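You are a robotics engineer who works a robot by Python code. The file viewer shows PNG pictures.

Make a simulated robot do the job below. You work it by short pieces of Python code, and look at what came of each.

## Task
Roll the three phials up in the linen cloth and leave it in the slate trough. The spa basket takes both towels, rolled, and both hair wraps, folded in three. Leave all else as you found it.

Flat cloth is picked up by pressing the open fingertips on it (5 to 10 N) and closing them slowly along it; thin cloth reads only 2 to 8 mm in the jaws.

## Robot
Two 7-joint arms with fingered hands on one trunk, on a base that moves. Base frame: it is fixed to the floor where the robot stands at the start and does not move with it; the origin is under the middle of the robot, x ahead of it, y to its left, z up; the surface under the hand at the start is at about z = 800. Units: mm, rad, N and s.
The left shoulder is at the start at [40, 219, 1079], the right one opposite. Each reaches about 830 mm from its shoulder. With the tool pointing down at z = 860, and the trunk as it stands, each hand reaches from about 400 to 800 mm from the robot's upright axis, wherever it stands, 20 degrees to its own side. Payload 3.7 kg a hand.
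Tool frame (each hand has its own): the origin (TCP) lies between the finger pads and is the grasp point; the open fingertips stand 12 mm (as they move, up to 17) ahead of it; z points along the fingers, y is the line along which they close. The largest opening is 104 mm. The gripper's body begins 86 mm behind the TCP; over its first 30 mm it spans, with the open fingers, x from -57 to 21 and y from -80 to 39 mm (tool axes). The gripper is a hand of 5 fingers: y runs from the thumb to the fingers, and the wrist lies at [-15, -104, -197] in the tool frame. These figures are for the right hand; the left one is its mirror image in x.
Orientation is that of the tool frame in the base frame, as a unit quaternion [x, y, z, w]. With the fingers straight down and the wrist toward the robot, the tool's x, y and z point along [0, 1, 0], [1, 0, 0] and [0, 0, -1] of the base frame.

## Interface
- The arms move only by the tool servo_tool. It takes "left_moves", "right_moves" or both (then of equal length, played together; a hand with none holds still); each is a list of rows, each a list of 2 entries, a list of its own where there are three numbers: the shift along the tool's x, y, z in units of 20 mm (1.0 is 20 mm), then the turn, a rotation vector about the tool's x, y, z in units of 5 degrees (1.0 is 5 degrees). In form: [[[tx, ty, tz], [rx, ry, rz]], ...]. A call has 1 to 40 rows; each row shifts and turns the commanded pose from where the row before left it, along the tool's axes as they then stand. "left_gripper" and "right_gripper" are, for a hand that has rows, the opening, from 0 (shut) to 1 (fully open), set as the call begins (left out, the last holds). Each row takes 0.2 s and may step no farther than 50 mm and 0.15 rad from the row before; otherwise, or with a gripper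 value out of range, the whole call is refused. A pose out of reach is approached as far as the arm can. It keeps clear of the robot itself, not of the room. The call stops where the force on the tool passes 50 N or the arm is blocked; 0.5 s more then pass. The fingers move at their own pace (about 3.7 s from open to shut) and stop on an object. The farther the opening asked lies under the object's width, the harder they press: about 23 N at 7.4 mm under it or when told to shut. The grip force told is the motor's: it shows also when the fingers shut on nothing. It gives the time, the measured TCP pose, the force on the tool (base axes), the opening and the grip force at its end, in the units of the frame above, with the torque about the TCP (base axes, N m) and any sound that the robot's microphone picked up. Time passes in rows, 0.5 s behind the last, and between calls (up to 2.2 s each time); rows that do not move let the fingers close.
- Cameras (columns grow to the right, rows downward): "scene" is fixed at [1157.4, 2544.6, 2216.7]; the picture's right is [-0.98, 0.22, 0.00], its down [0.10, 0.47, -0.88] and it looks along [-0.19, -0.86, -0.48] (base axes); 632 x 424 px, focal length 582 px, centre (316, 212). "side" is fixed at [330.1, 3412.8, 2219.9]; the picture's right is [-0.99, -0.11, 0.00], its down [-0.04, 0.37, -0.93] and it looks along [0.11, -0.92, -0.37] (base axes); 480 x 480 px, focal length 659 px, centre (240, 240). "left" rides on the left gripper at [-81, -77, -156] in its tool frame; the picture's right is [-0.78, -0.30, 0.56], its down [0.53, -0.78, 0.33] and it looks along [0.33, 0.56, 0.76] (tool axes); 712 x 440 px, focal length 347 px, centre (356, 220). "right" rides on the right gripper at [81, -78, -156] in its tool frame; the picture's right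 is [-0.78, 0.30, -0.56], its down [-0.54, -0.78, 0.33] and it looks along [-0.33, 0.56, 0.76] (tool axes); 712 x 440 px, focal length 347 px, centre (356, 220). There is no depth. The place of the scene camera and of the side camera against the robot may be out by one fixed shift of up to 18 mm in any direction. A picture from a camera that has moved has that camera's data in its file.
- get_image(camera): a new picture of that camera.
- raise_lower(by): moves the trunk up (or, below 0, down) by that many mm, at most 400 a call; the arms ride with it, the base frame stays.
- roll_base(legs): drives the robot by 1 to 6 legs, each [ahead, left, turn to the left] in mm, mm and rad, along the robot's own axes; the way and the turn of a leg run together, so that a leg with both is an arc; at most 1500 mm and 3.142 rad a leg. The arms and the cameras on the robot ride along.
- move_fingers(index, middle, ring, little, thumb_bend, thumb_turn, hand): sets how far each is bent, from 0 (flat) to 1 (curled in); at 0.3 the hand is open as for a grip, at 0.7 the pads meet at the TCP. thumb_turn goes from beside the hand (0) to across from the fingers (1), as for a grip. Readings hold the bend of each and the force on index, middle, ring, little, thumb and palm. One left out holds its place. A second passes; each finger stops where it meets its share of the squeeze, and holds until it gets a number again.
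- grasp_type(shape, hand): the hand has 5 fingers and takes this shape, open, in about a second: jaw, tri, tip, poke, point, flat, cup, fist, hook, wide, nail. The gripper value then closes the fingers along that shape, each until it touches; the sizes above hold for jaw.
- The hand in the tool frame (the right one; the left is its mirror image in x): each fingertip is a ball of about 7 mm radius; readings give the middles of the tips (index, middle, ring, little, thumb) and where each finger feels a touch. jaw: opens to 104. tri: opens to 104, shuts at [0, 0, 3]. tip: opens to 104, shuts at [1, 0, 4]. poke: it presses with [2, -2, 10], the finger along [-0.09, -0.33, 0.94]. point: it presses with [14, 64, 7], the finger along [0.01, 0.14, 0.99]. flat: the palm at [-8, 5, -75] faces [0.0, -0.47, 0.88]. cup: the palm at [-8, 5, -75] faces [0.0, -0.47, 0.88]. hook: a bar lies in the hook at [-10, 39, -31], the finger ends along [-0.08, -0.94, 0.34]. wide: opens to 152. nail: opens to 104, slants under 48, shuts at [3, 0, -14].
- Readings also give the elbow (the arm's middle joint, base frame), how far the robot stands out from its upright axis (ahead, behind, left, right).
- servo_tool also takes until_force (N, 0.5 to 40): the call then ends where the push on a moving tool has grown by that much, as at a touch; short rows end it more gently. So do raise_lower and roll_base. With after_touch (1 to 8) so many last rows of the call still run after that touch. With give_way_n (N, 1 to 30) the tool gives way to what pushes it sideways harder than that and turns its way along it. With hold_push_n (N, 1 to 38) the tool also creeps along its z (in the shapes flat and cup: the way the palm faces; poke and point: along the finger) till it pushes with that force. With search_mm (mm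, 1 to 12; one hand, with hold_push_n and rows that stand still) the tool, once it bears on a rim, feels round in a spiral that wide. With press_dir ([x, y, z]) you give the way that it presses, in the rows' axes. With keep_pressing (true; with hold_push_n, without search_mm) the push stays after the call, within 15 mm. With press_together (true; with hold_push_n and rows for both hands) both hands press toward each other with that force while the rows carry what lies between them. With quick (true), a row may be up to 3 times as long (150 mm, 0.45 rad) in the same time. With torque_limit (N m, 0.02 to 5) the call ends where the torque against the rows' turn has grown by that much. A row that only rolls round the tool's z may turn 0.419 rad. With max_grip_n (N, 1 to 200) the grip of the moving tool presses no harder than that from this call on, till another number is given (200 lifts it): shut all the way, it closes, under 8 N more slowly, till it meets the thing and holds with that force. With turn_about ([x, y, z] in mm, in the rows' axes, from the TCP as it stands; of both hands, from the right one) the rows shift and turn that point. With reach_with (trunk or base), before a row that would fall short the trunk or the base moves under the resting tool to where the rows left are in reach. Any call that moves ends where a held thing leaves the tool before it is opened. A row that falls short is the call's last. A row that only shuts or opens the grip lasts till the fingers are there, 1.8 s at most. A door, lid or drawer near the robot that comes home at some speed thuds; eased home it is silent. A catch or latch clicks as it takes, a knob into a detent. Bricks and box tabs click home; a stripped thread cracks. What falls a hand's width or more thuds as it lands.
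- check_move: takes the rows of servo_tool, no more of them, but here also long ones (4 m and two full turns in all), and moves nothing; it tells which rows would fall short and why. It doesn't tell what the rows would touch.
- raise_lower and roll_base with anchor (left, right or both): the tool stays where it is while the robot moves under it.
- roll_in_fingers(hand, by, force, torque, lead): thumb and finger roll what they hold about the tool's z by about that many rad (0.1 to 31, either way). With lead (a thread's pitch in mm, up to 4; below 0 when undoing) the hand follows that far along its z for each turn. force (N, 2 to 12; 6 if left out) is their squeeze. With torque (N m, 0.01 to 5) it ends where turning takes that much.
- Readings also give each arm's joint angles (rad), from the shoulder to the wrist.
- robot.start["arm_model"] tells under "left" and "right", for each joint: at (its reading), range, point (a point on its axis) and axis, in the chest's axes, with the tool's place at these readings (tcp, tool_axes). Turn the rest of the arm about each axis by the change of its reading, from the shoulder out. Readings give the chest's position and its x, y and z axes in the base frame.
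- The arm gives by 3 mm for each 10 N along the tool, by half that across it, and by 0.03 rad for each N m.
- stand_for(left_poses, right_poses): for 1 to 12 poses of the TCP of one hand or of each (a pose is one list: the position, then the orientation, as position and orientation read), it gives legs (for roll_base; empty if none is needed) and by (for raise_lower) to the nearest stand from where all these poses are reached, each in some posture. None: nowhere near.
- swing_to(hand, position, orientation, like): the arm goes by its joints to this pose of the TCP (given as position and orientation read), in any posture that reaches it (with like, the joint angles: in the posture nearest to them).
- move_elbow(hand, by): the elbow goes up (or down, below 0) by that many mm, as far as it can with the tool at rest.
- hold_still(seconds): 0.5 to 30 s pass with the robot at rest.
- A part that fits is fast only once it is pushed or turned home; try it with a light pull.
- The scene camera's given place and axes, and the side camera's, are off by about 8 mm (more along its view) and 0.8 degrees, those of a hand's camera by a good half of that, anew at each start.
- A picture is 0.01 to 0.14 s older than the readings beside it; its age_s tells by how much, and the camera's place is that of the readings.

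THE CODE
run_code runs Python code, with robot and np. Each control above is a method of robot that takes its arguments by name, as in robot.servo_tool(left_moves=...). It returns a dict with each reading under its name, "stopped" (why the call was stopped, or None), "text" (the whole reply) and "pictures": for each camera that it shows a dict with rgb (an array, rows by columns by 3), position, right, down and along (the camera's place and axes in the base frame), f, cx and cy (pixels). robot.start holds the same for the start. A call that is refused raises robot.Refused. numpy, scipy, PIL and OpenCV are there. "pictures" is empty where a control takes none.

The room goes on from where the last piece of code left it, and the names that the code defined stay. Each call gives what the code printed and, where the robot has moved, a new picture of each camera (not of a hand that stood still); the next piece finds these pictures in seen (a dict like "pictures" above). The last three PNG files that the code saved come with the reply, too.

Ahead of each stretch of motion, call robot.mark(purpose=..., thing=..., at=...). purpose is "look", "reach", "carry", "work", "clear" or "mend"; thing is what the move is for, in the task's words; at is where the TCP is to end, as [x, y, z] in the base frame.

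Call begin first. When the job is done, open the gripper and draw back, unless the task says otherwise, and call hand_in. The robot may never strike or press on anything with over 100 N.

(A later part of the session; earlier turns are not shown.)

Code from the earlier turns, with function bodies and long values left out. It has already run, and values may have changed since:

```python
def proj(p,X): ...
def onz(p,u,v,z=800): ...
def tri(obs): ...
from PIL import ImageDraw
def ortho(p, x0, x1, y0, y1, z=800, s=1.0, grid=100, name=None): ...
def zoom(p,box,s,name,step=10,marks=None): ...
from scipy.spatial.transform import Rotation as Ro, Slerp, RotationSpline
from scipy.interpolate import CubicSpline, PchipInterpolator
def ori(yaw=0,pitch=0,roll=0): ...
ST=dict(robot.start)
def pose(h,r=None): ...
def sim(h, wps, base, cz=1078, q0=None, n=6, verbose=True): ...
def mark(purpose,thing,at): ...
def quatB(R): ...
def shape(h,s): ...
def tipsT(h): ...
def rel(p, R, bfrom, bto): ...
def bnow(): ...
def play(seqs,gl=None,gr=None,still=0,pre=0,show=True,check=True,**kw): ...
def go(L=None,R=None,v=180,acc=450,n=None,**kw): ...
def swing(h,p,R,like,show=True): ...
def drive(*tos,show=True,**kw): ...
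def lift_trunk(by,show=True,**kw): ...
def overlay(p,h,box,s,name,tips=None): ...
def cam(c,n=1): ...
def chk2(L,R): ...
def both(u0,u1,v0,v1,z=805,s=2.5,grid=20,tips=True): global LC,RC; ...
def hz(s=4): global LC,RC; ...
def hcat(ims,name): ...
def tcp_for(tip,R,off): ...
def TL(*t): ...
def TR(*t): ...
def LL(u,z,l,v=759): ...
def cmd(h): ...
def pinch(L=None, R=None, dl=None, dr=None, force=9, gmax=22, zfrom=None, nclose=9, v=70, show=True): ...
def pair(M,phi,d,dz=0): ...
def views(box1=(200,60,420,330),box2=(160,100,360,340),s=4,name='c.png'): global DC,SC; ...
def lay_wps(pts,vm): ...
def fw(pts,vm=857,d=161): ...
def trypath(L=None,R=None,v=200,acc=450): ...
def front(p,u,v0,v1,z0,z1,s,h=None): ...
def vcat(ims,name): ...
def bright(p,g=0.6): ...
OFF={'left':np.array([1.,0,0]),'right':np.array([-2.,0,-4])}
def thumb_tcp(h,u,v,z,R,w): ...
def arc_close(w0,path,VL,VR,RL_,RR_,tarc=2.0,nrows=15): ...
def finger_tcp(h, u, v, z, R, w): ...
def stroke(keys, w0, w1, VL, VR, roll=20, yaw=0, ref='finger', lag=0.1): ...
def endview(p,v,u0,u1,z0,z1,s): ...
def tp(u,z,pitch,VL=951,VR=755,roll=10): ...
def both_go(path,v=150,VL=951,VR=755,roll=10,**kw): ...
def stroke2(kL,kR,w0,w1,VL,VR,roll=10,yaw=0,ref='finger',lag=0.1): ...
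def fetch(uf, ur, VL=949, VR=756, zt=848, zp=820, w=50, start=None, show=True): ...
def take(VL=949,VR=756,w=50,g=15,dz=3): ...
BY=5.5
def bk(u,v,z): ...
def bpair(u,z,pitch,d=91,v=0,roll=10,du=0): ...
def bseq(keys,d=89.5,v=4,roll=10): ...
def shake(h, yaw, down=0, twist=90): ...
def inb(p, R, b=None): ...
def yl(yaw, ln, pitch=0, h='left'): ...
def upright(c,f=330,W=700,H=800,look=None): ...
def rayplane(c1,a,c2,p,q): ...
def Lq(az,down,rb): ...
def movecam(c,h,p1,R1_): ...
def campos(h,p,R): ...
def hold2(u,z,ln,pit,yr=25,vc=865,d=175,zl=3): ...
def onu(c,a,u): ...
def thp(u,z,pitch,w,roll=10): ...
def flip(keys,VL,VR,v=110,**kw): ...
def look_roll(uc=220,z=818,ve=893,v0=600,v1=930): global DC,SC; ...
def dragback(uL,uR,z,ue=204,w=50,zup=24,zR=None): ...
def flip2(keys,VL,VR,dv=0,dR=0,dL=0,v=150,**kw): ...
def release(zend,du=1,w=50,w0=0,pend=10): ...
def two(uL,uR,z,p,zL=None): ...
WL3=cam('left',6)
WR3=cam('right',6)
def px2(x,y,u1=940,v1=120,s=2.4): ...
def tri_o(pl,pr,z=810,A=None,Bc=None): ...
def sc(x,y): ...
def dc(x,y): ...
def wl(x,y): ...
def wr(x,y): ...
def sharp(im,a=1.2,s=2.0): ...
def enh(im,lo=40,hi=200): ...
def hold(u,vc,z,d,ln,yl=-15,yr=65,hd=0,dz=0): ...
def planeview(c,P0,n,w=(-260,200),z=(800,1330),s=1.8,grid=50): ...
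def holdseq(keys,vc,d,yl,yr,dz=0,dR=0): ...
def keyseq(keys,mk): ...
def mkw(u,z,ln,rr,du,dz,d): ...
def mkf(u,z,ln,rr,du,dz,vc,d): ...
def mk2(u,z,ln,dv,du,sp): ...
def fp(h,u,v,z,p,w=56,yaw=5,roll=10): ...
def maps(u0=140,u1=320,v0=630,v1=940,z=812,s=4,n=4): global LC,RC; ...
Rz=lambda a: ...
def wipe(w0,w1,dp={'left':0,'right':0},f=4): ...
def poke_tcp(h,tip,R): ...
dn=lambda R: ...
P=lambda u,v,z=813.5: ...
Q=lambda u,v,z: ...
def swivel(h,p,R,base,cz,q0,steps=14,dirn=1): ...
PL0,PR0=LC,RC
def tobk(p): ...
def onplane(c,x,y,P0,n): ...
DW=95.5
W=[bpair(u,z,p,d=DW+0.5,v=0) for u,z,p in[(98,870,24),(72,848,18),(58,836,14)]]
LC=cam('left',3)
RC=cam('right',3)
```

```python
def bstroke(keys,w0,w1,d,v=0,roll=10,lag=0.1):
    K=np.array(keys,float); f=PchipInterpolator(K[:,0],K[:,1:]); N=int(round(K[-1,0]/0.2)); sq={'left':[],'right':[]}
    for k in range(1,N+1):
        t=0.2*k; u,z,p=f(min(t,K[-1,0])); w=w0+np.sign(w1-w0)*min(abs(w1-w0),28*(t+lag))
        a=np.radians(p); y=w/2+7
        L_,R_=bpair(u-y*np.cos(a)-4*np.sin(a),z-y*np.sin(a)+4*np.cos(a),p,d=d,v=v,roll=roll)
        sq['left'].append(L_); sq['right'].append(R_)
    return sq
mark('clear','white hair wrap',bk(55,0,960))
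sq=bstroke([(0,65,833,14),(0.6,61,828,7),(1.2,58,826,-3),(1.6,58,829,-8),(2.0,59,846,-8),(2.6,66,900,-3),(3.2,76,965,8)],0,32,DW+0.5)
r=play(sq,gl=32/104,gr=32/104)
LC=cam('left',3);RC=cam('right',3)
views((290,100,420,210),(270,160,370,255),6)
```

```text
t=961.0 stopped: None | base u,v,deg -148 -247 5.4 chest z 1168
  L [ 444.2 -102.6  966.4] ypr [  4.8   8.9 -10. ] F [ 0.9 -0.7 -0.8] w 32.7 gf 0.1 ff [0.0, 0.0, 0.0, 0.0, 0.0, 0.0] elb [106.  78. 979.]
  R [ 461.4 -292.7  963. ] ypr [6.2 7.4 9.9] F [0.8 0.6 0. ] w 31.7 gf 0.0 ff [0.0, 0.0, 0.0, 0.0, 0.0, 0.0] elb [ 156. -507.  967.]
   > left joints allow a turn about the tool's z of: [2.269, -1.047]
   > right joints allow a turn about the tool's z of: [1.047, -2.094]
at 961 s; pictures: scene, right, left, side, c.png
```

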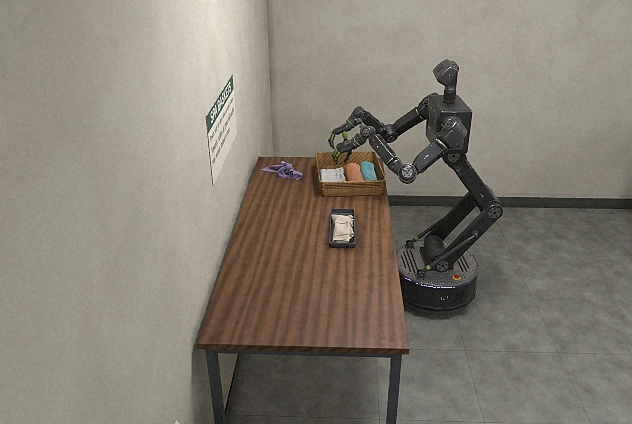

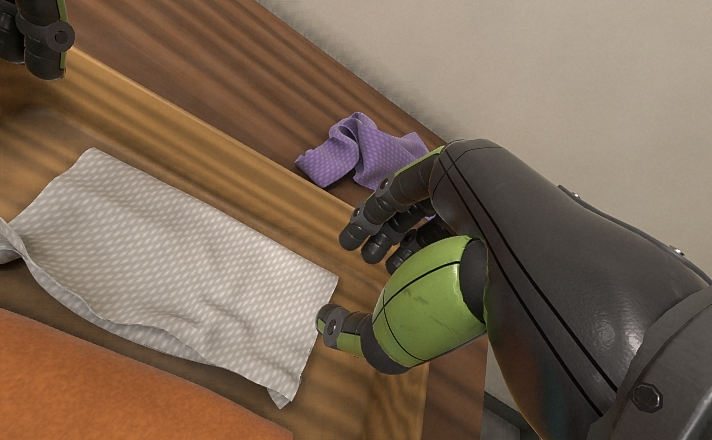

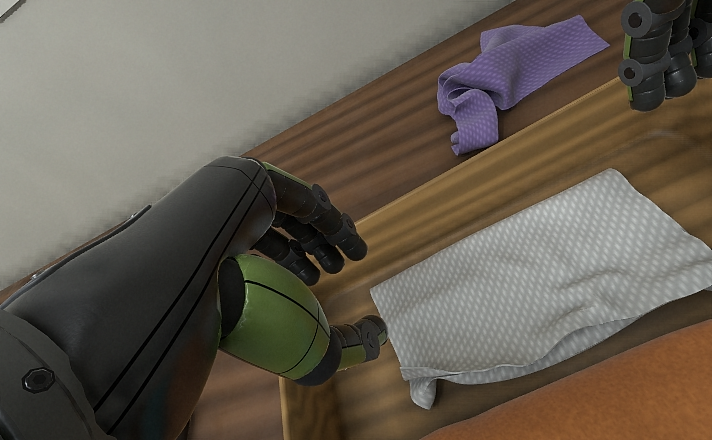

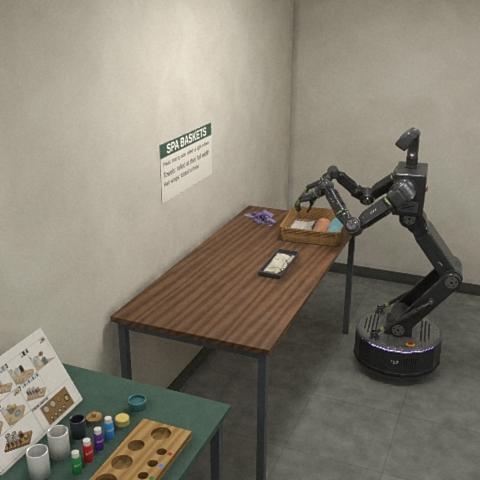

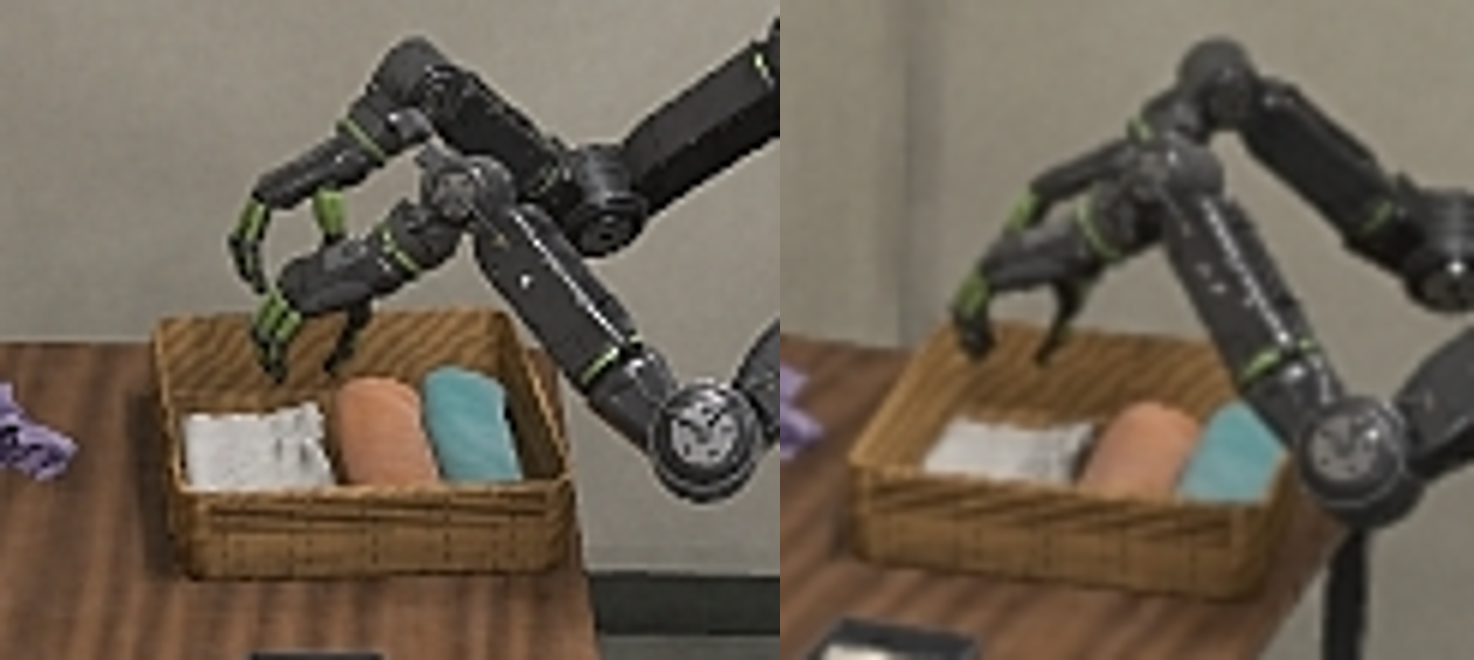

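```python
PL2,PR2=LC,RC
enh(sharp(zoom(LC,(350,150,712,440),3.2,None,step=0),0.7),10,200).save('a.png'); enh(sharp(zoom(RC,(0,130,360,440),3.2,None,step=0),0.7),10,200).save('b.png')
hcat([enh(sharp(zoom(PL0,(440,45,630,205),5,None,step=0),0.7),20,180),enh(sharp(zoom(PL2,(425,5,615,165),5,None,step=0),0.7),20,180)],'c.png')
```

```text
at 961 s; pictures: a.png, b.png, c.png
```

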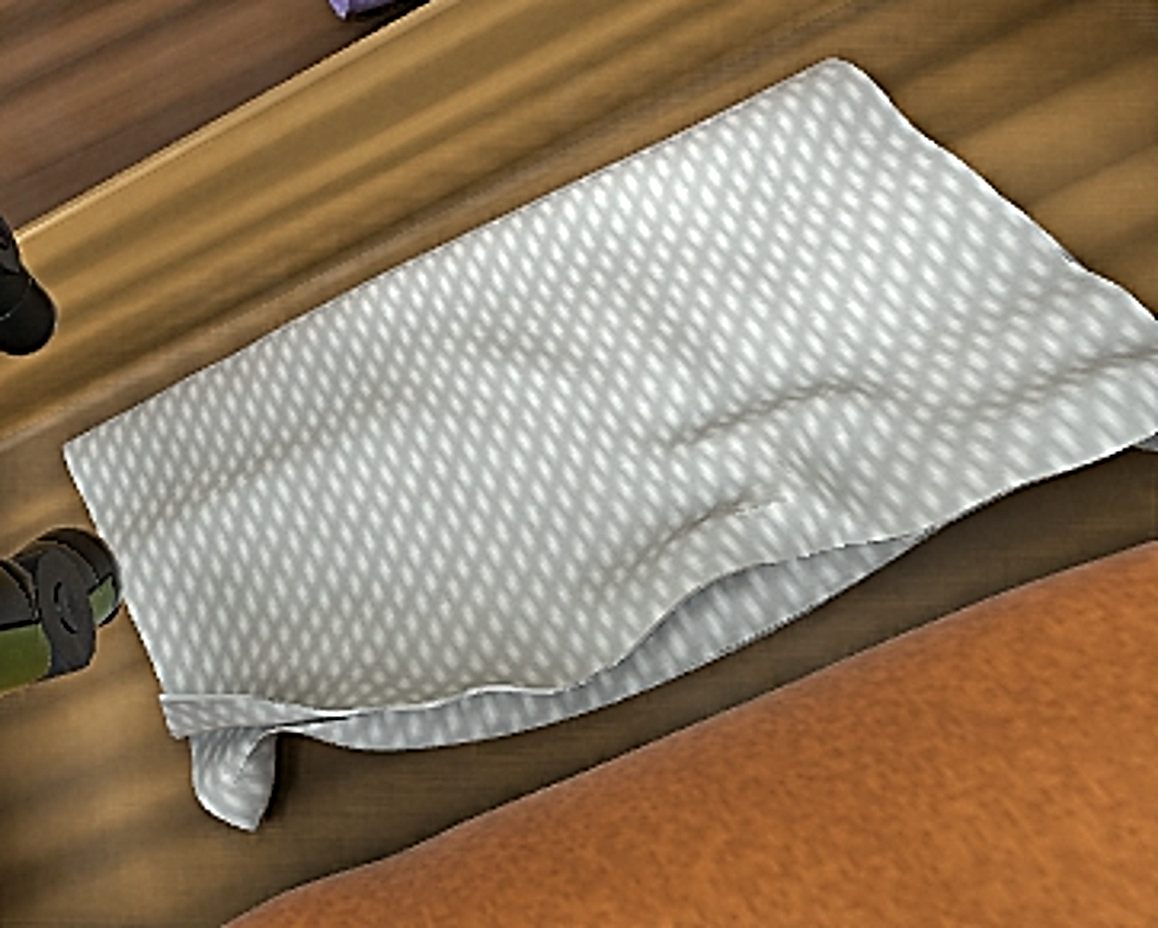

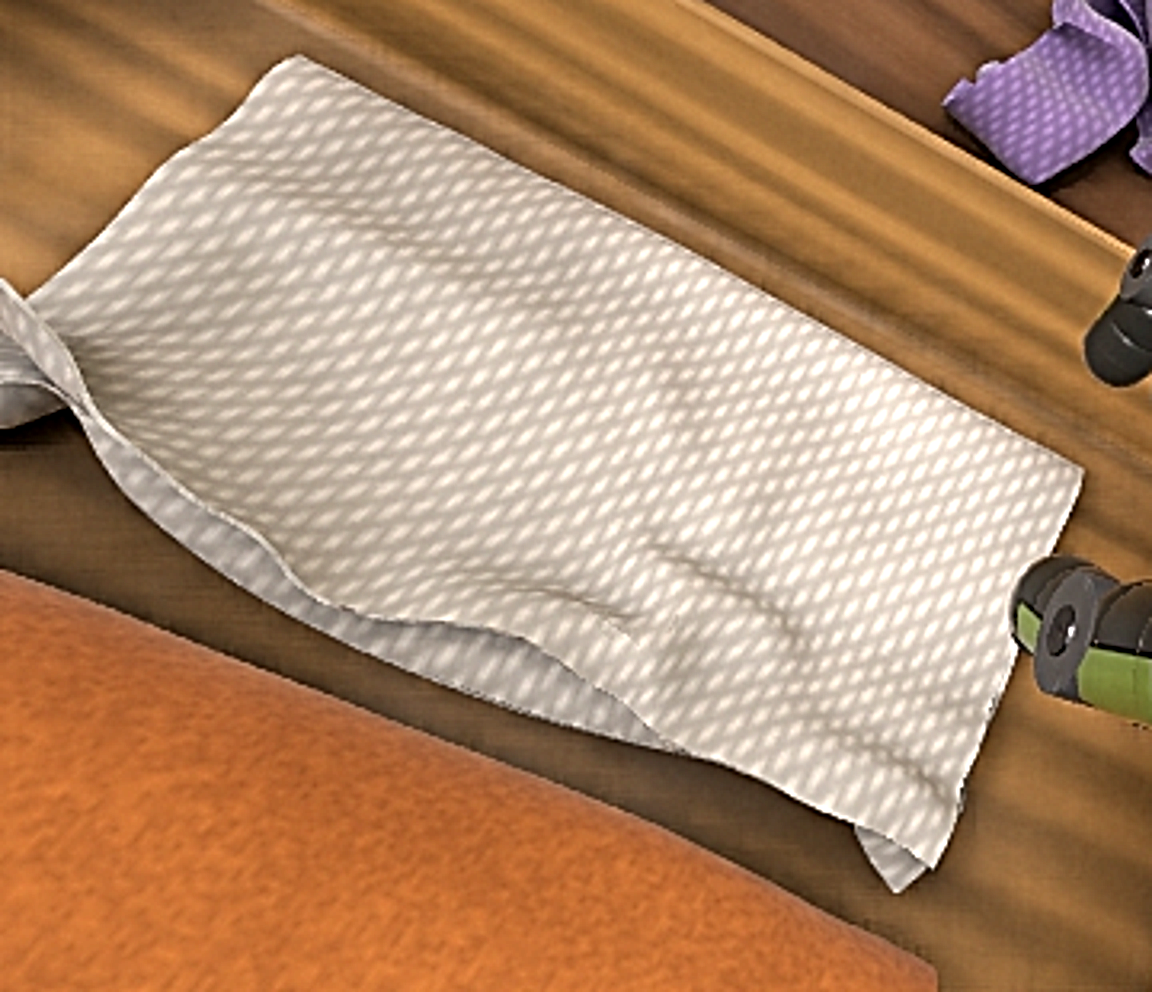

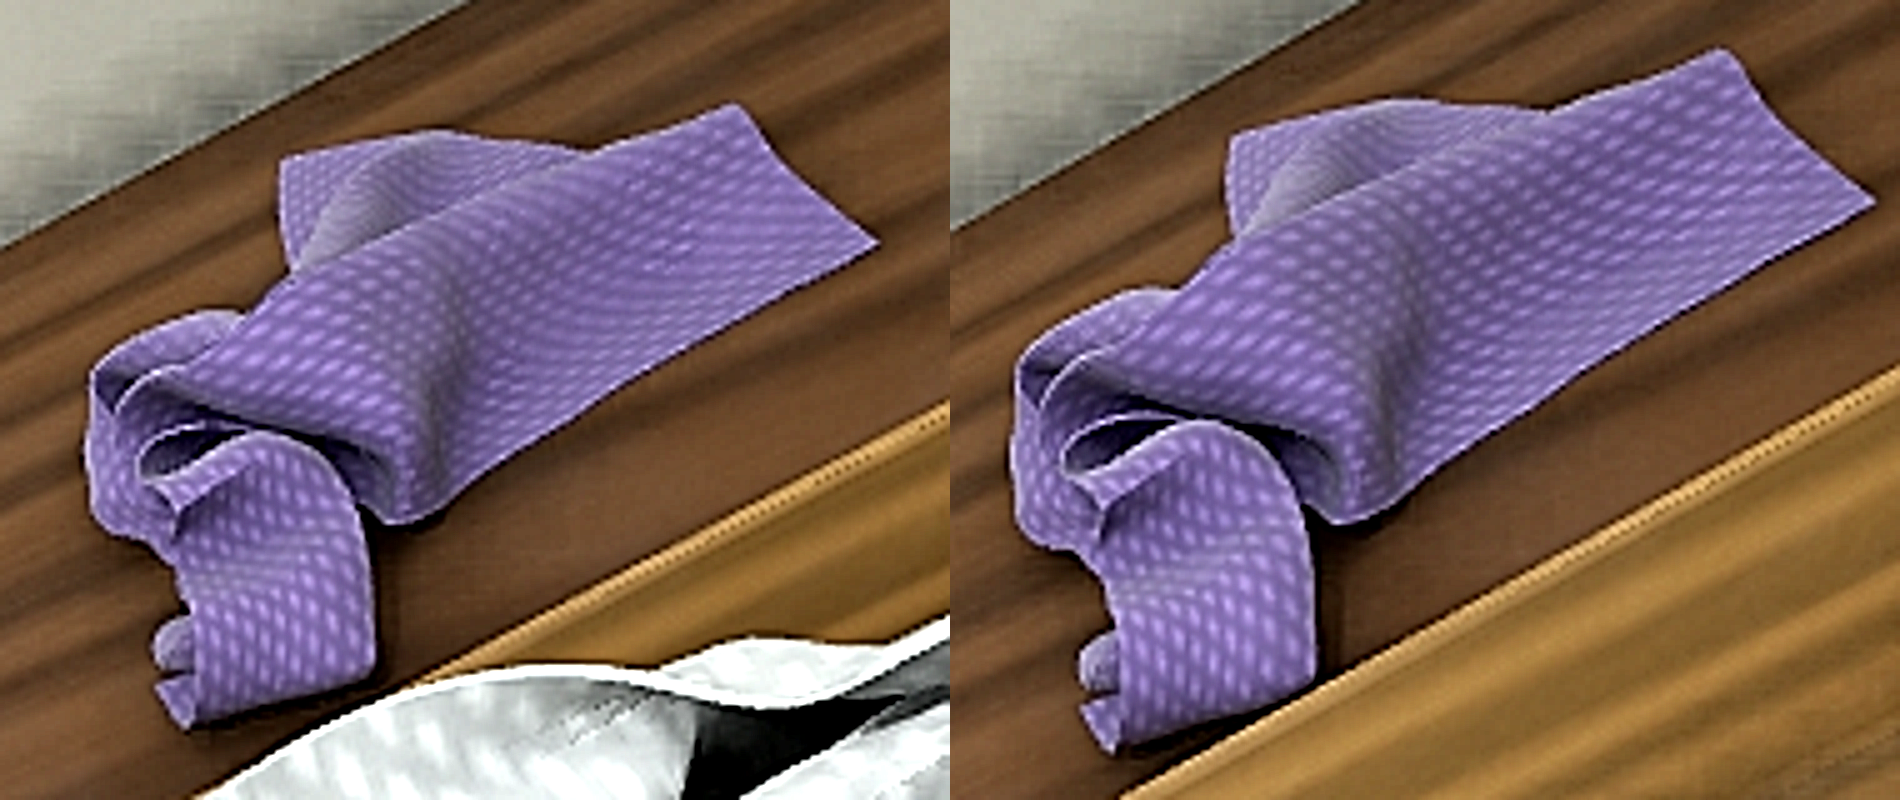

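```python
def omap(c,u0,u1,v0,v1,z,s,lo=20,hi=180,st=50):
    im=enh(sharp(ortho(c,u0,u1,v0,v1,z,s,grid=0),0.7),lo,hi); d=ImageDraw.Draw(im,'RGBA')
    for u in range(u0+(-u0)%st,u1,st): d.line([(0,(u1-u)*s),(im.width,(u1-u)*s)],fill=(255,255,0,60)); d.text((2,(u1-u)*s-11),str(u),fill=(255,255,0,255))
    for v in range(v0+(-v0)%st,v1,st): d.line([((v1-v)*s,0),((v1-v)*s,im.height)],fill=(255,255,0,60)); d.text(((v1-v)*s+2,2),str(v),fill=(255,255,0,255))
    return im
hcat([omap(PL0,630,960,-470,-160,804,3),omap(WL3,630,960,-470,-160,804,3)],'a.png')
hcat([omap(PR0,630,960,-470,-160,804,3),omap(WR3,630,960,-470,-160,804,3)],'b.png')
for c in (PL0,WL3,WR3): print(c['position'].round())
```

```text
[ 327. -157. 1166.]
[ 330. -170. 1170.]
[ 337. -246. 1168.]
at 961 s; pictures: a.png, b.png
```

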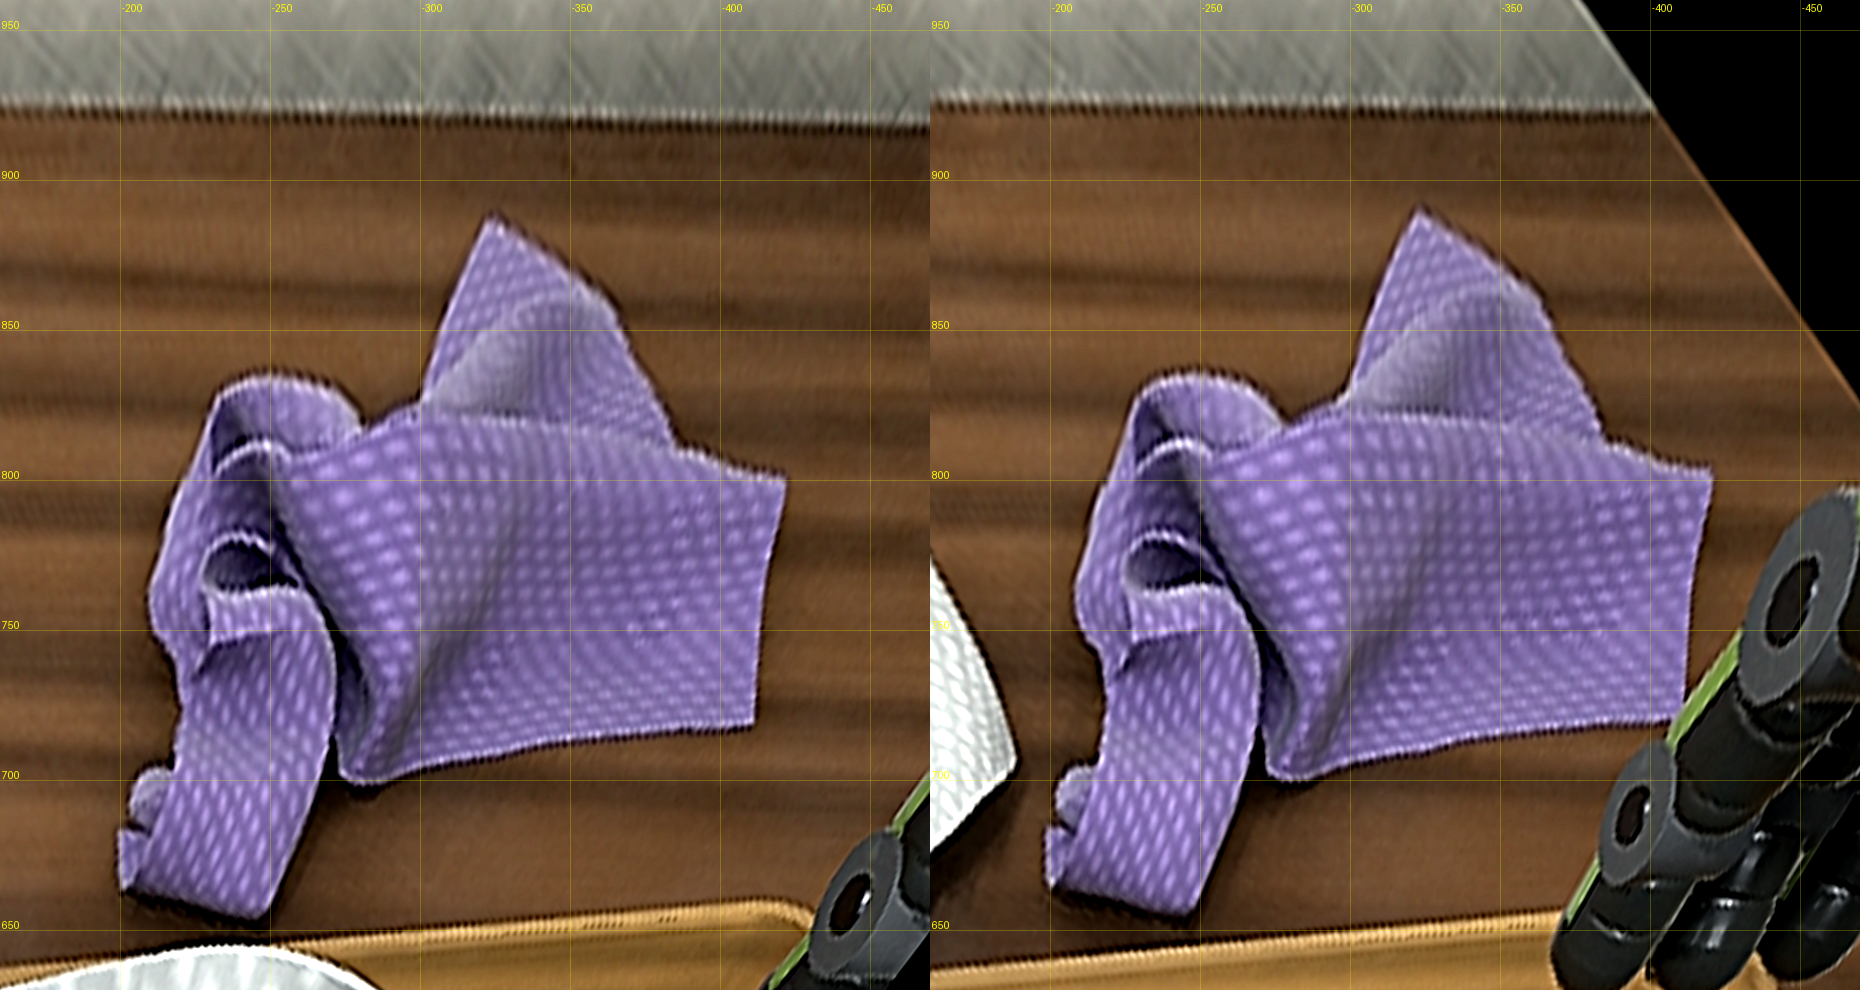

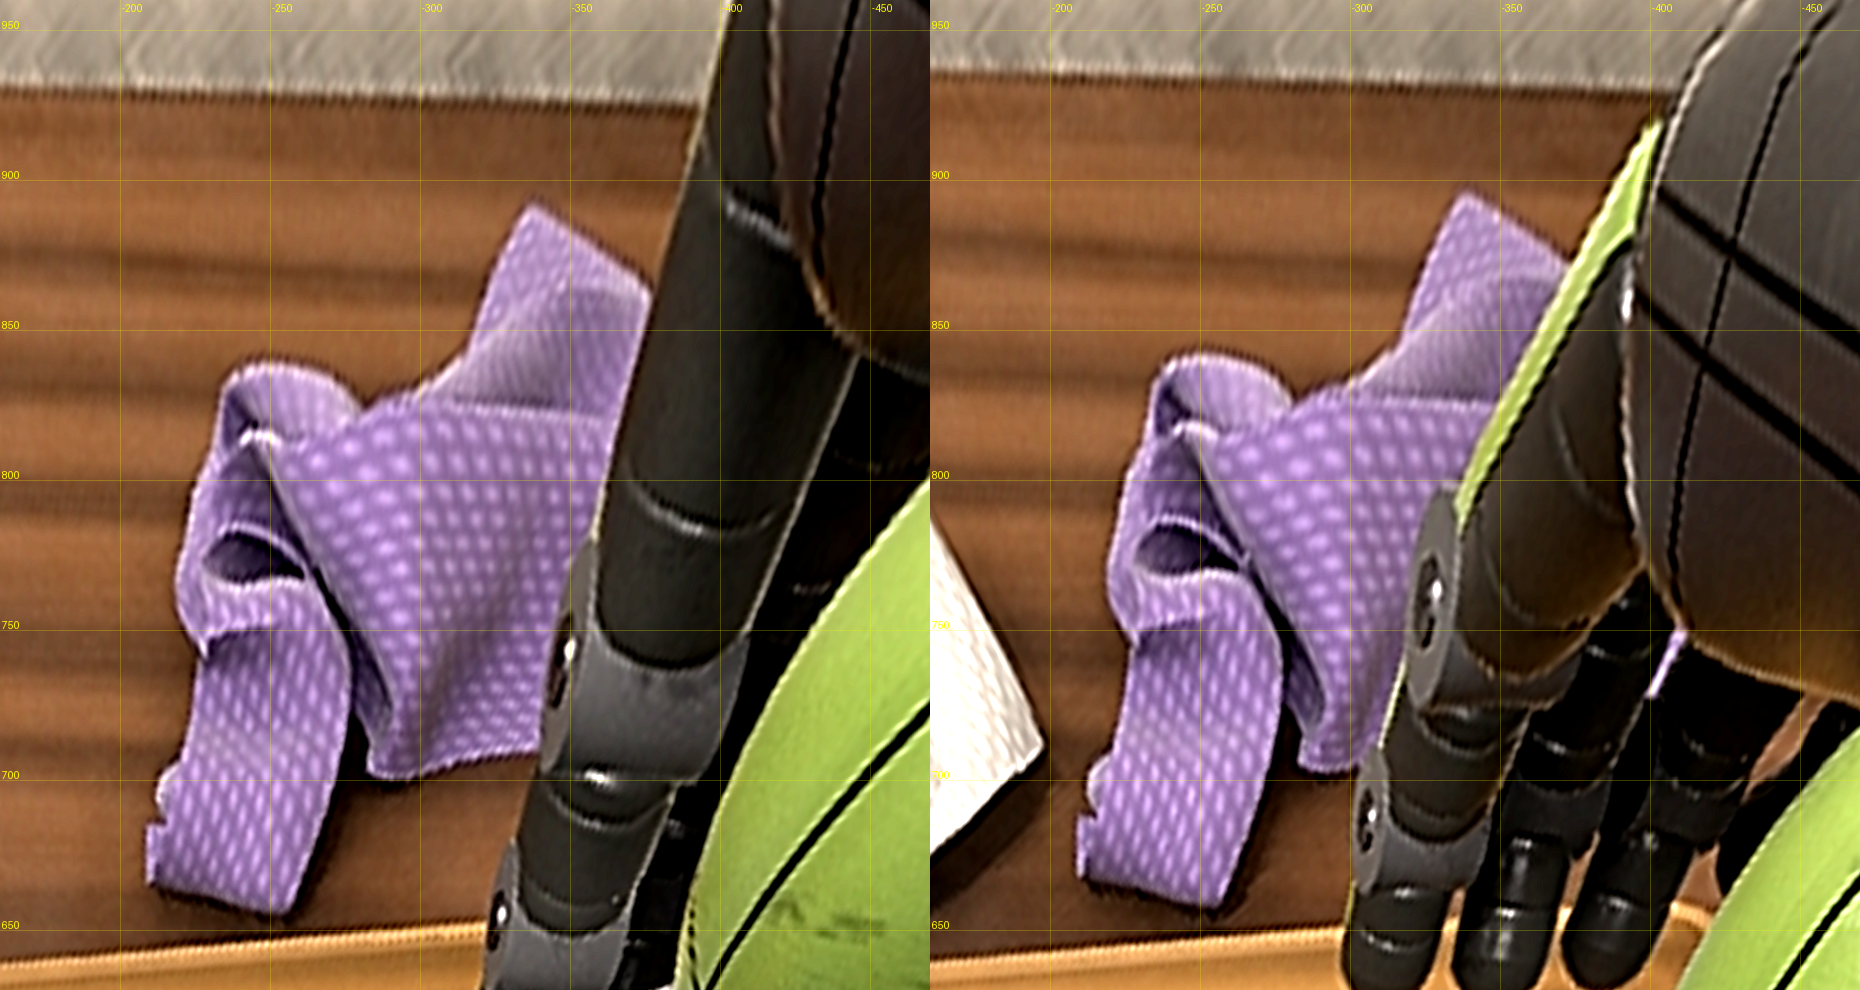

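```python
f=lambda x,y:(350+x/3.2,150+y/3.2); g=lambda x,y:(x/3.2,130+y/3.2)
for a_,b_ in (((255,697),(80,365)),((690,592),(470,622)),((930,533),(690,753)),((490,688),(255,535))):
    print(tri([(PL2,*f(*a_)),(PR2,*g(*b_))]))
ev=Ro.from_euler('z',BY,degrees=True).apply([0,1,0])
for px in((162,695),(175,738),(252,832),(65,447)): print(tobk(onplane(PL2,*f(*px),bk(0,130,0),ev)).round())
for px in((933,868),(898,892),(962,800),(1083,470)): print(tobk(onplane(PR2,*g(*px),bk(0,-122,0),ev)).round())
```

```text
(array([437.4, -93.4, 808.7]), [np.float64(2.0030405623207277), np.float64(2.003040562320857)])
(array([ 427.1, -201.9,  819.8]), [np.float64(1.509683685361935), np.float64(1.5096836853619864)])
(array([ 434. , -262.1,  781.5]), [np.float64(1.3050460440653873), np.float64(1.305046044065579)])
(array([ 422.3, -151.3,  813. ]), [np.float64(1.040511174847261), np.float64(1.0405111748471758)])
[ 56. 130. 824.]
[ 45. 130. 825.]
[ 28. 130. 781.]
[129. 130. 839.]
[  17. -122.  821.]
[  14. -122.  796.]
[  33. -122.  826.]
[ 130. -122.  834.]
at 961 s; pictures: none, as the robot has not moved
```

```python
mark('work','white hair wrap',bk(40,104,822))
LP=lambda u,z,p: (bk(u,104,z)+OFF['left'],ori(BY,p,-8))
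r=go(L=[LP(88,900,-2),LP(88,845,-10),LP(80,828,-12),LP(58,823,-14),LP(38,822,-16)],v=90,gl=0,max_grip_n=5)
r=go(L=[LP(36,840,-14),LP(45,900,-2),LP(70,985,14)],v=170,gl=40/104)
LC=cam('left',3);RC=cam('right',3)
enh(sharp(zoom(LC,(350,150,712,440),3.2,None,step=0),0.7),10,200).save('a.png'); enh(sharp(zoom(RC,(0,130,360,440),3.2,None,step=0),0.7),10,200).save('b.png')
```

```text
t=963.9 stopped: None | base u,v,deg -148 -247 5.4 chest z 1168
  L [434.4 -99.9 821.8] ypr [  4.7 -15.   -8.2] F [ 1.3 -0.7  0.7] w 0.0 gf 5.0 ff [0.0, 0.0, 0.0, 0.1, 0.0, 0.0] elb [112.  46. 972.]
  R [ 461.  -293.   962.9] ypr [6.2 7.4 9.9] F [0.5 0.7 0.3] w 31.7 gf 0.0 ff [0.0, 0.1, 0.1, 0.1, 0.0, 0.0] elb [ 156. -507.  967.]
   > left joints allow a turn about the tool's z of: [1.222, -1.222]
t=966.5 stopped: None | base u,v,deg -148 -247 5.4 chest z 1168
  L [460.7 -97.5 984.1] ypr [ 4.9 14.7 -8.4] F [ 0.8 -0.6 -0.6] w 39.3 gf 0.1 ff [0.0, 0.0, 0.1, 0.1, 0.0, 0.1] elb [108.  78. 983.]
  R [ 461.  -292.8  962.9] ypr [6.2 7.4 9.9] F [0.5 0.3 0.4] w 31.7 gf 0.1 ff [0.1, 0.0, 0.0, 0.0, 0.1, 0.1] elb [ 156. -507.  967.]
   > left joints allow a turn about the tool's z of: [2.269, -1.396]
at 966 s; pictures: scene, left, side, a.png, b.png
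```

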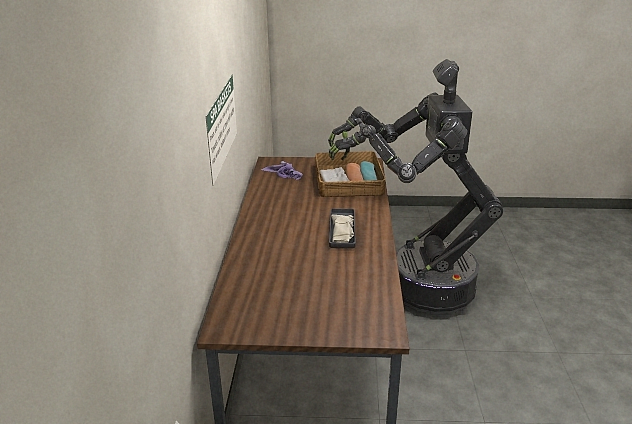

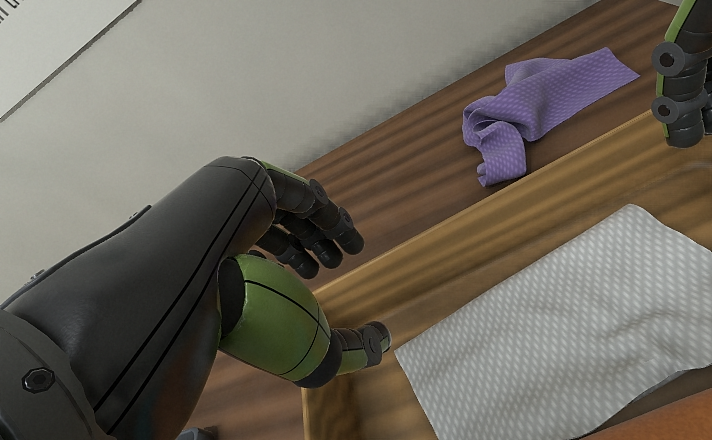

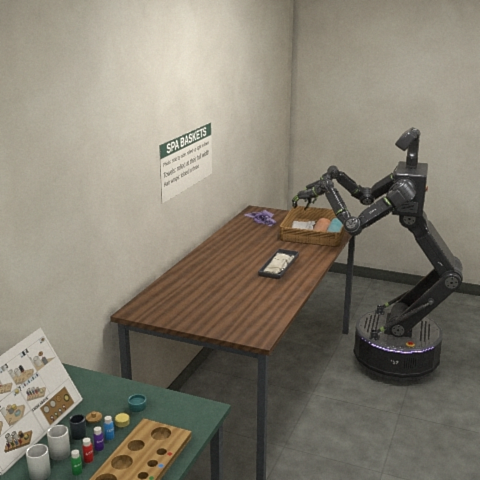

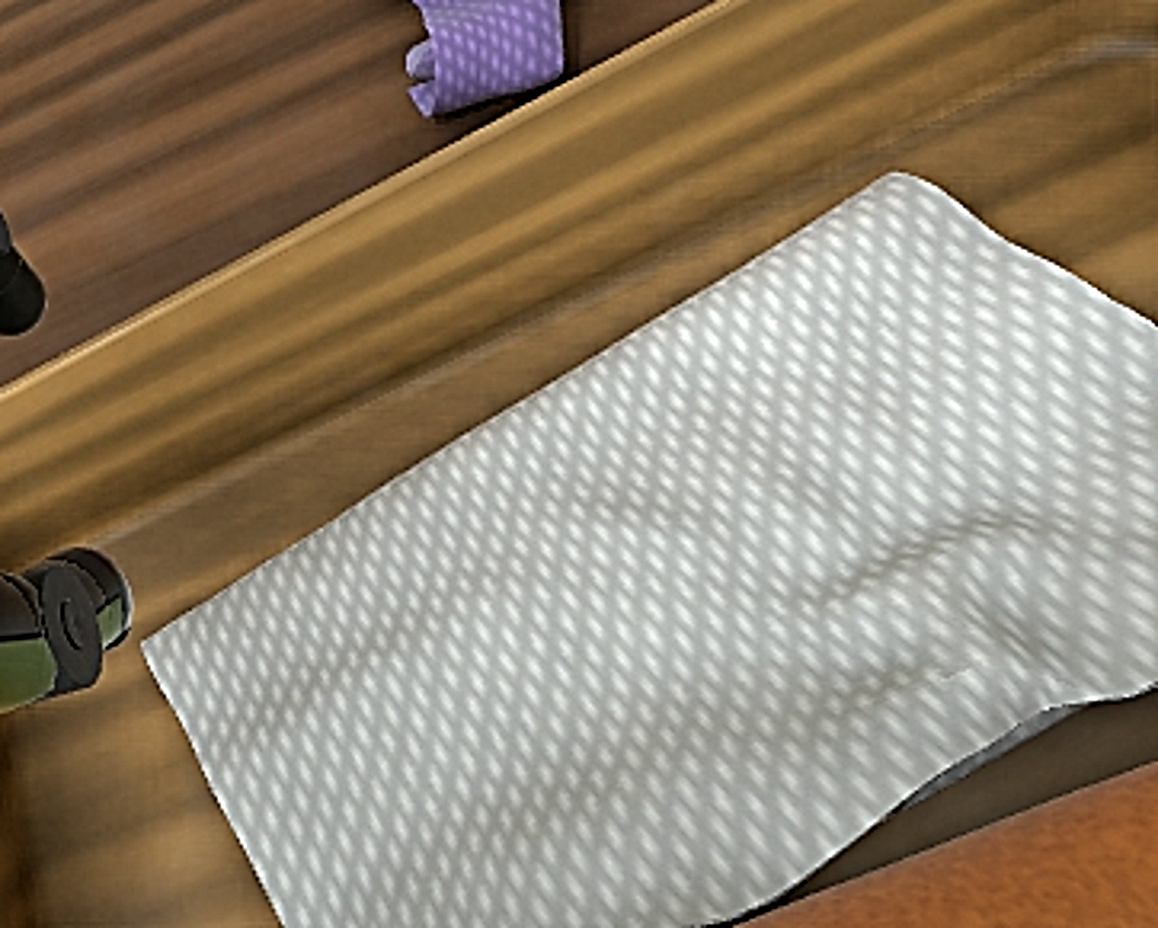

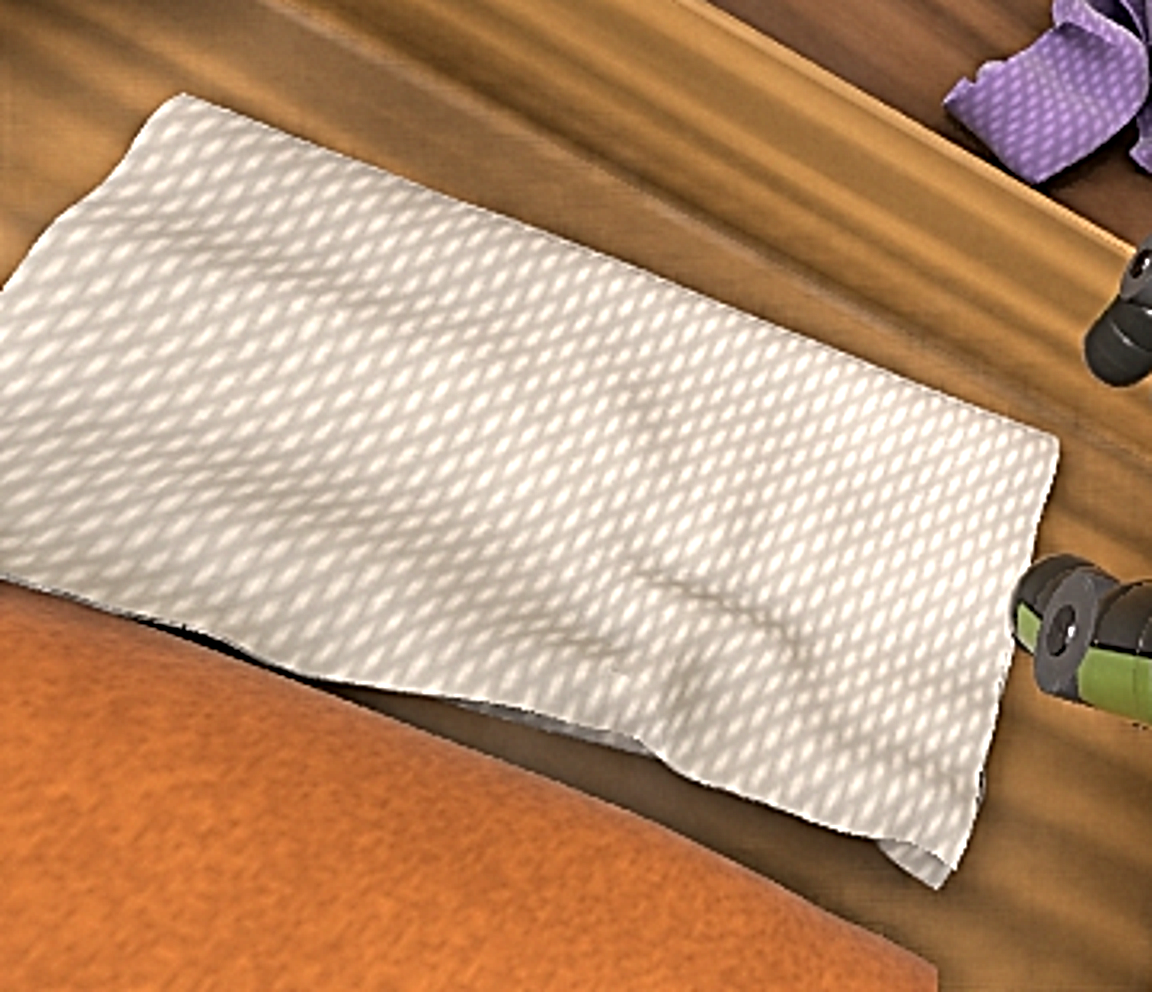

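```python
import linecache,re
ks=sorted([k for k in linecache.cache if re.match(r'code\d+$',k)],key=lambda k:int(k[4:]))
print(len(ks),ks[-1])
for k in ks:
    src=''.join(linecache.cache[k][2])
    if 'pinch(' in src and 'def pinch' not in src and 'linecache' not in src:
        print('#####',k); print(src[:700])
```

```text
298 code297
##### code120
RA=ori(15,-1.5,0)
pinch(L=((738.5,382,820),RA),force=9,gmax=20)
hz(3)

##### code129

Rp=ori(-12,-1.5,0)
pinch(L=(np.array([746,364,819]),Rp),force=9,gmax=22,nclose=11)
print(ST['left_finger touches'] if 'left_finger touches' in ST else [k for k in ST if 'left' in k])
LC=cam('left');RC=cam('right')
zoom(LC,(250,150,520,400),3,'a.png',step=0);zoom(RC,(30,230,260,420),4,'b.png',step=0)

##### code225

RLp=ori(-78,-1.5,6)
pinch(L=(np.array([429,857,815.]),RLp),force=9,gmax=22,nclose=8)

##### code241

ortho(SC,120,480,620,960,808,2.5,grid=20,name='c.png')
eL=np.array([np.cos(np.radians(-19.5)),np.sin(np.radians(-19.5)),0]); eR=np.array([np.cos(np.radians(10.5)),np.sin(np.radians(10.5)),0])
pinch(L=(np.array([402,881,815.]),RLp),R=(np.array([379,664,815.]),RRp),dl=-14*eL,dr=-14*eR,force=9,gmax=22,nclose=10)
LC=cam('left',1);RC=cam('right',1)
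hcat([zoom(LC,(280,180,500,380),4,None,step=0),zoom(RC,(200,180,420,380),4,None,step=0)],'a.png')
at 966 s; pictures: none, as the robot has not moved
```

```python
SC=cam('scene',3); DC=cam('side',3)
hcat([zoom(DC,(310,220,450,400),5,None,step=10),zoom(SC,(370,190,500,330),900/140,None,step=10)],'a.png')
print(onz(DC,346,333,0).round())
for u,v in((215,-470),(250,-500),(230,-480)): print(u,v,proj(DC,np.array([u,v,0.])),proj(DC,np.array([u,v,700.])))
print([ (k,ST[k]) for k in ST if 'stand' in k or 'out' in k])
RA=ori(32,-1.5,0); pA=np.array([750,-392,812.])
for b in((62,-215,-25),(62,-215,-35),(62,-215,-42)):
    print(b); sim('left',[(pA+[-60,-30,150],ori(10,5,0)),(pA,RA),(pA+[-60,120,460],ori(0,30,0))],b,cz=1168)
```

```text
[ 199. -496.    0.]
215 -470 [342.8 334.4] [349.2 237.1]
250 -500 [338.8 331.3] [344.9 234.7]
230 -480 [341.  333.3] [347.2 236.2]
[('stands out', [670.0, 340.0, 360.0, 360.0]), ("right joints allow a turn about the tool's z of", [1.047, -2.094]), ("left joints allow a turn about the tool's z of", [2.269, -1.396]), ('right hand out of reach, approached as far as the arm can', 'row 1')]
(62, -215, -25)
  err 0 0.00 q [ 1.16 -0.02 -0.79  1.06  0.05 -1.71  1.16] margin 0.30 j6 elbow [ 449. -177. 1054.] wrist [ 568. -428. 1149.]
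  err 23 0.02 q [ 1.29 -0.24 -0.81  0.05  0.08 -1.21  1.48] margin 0.02 j4 elbow [ 420. -241. 1097.] wrist [ 639. -418. 1015.]
  err 404 2.45 q [-1.13  2.31  0.61  0.05 -1.56 -1.77  2.98] margin 0.02 j4 elbow [ 474.   82. 1250.] wrist [ 726.  205. 1336.]
(62, -215, -35)
  err 0 0.00 q [ 1.04  0.19 -0.65  1.31 -0.01 -1.85  1.13] margin 0.16 j6 elbow [ 473. -181. 1023.] wrist [ 568. -428. 1149.]
  err 0 0.00 q [ 1.08  0.07 -0.62  0.57 -0.05 -1.47  1.46] margin 0.47 j2 elbow [ 460. -216. 1034.] wrist [ 658. -432. 1012.]
  err 7 0.03 q [ 1.6   0.7  -0.81  1.81  0.4  -1.99  0.92] margin 0.02 j6 elbow [ 535.  -46. 1190.] wrist [ 501. -257. 1391.]
(62, -215, -42)
  err 0 0.00 q [ 0.96  0.33 -0.57  1.46 -0.01 -1.92  1.13] margin 0.08 j6 elbow [ 490. -183. 1008.] wrist [ 568. -428. 1149.]
  err 0 0.00 q [ 0.93  0.24 -0.49  0.86 -0.09 -1.61  1.44] margin 0.40 j6 elbow [ 474. -204.  998.] wrist [ 658. -432. 1012.]
  err 32 0.15 q [ 1.48  0.77 -0.6   1.9   0.27 -1.99  0.77] margin 0.02 j6 elbow [ 554.  -80. 1164.] wrist [ 499. -257. 1392.]
at 966 s; pictures: a.png
```

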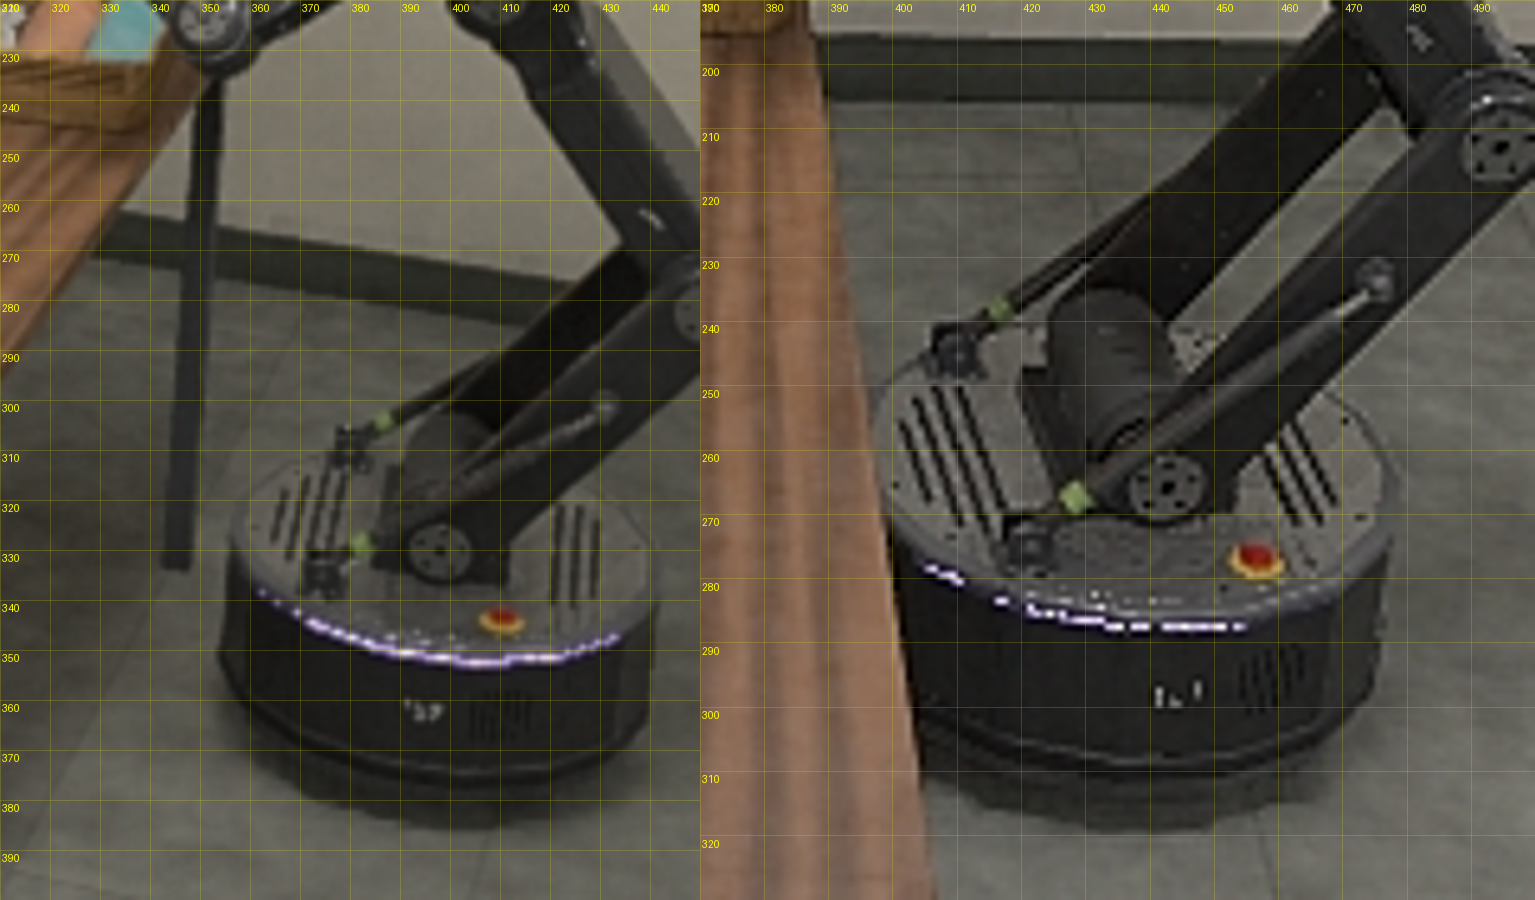

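```python
mark('reach','purple hair wrap',(748,-390,812))
r=drive((52,-203,-40))
RA=ori(35,-1.5,0)
print(trypath(L=[((700,-430,930),ori(15,6,-3)),((742,-392,868),RA)]))
```

```text
t=968.8 stopped: None | base u,v,deg 51 -204 -40.6 chest z 1168
  L [ 578.9 -539.   984. ] ypr [-41.3  14.8  -8.2] F [ 0.3 -1.4 -0.6] w 39.3 gf 0.0 ff [0.1, 0.0, 0.1, 0.0, 0.0, 0.0] elb [ 461. -162.  982.]
  R [ 437.6 -674.   962.3] ypr [-40.    7.3   9.9] F [ 0.9 -0.2  0.4] w 31.7 gf 0.0 ff [0.0, 0.0, 0.0, 0.0, 0.0, 0.0] elb [  70. -601.  967.]
N=13 every row is in reach
at 969 s; pictures: scene, right, left, side
```

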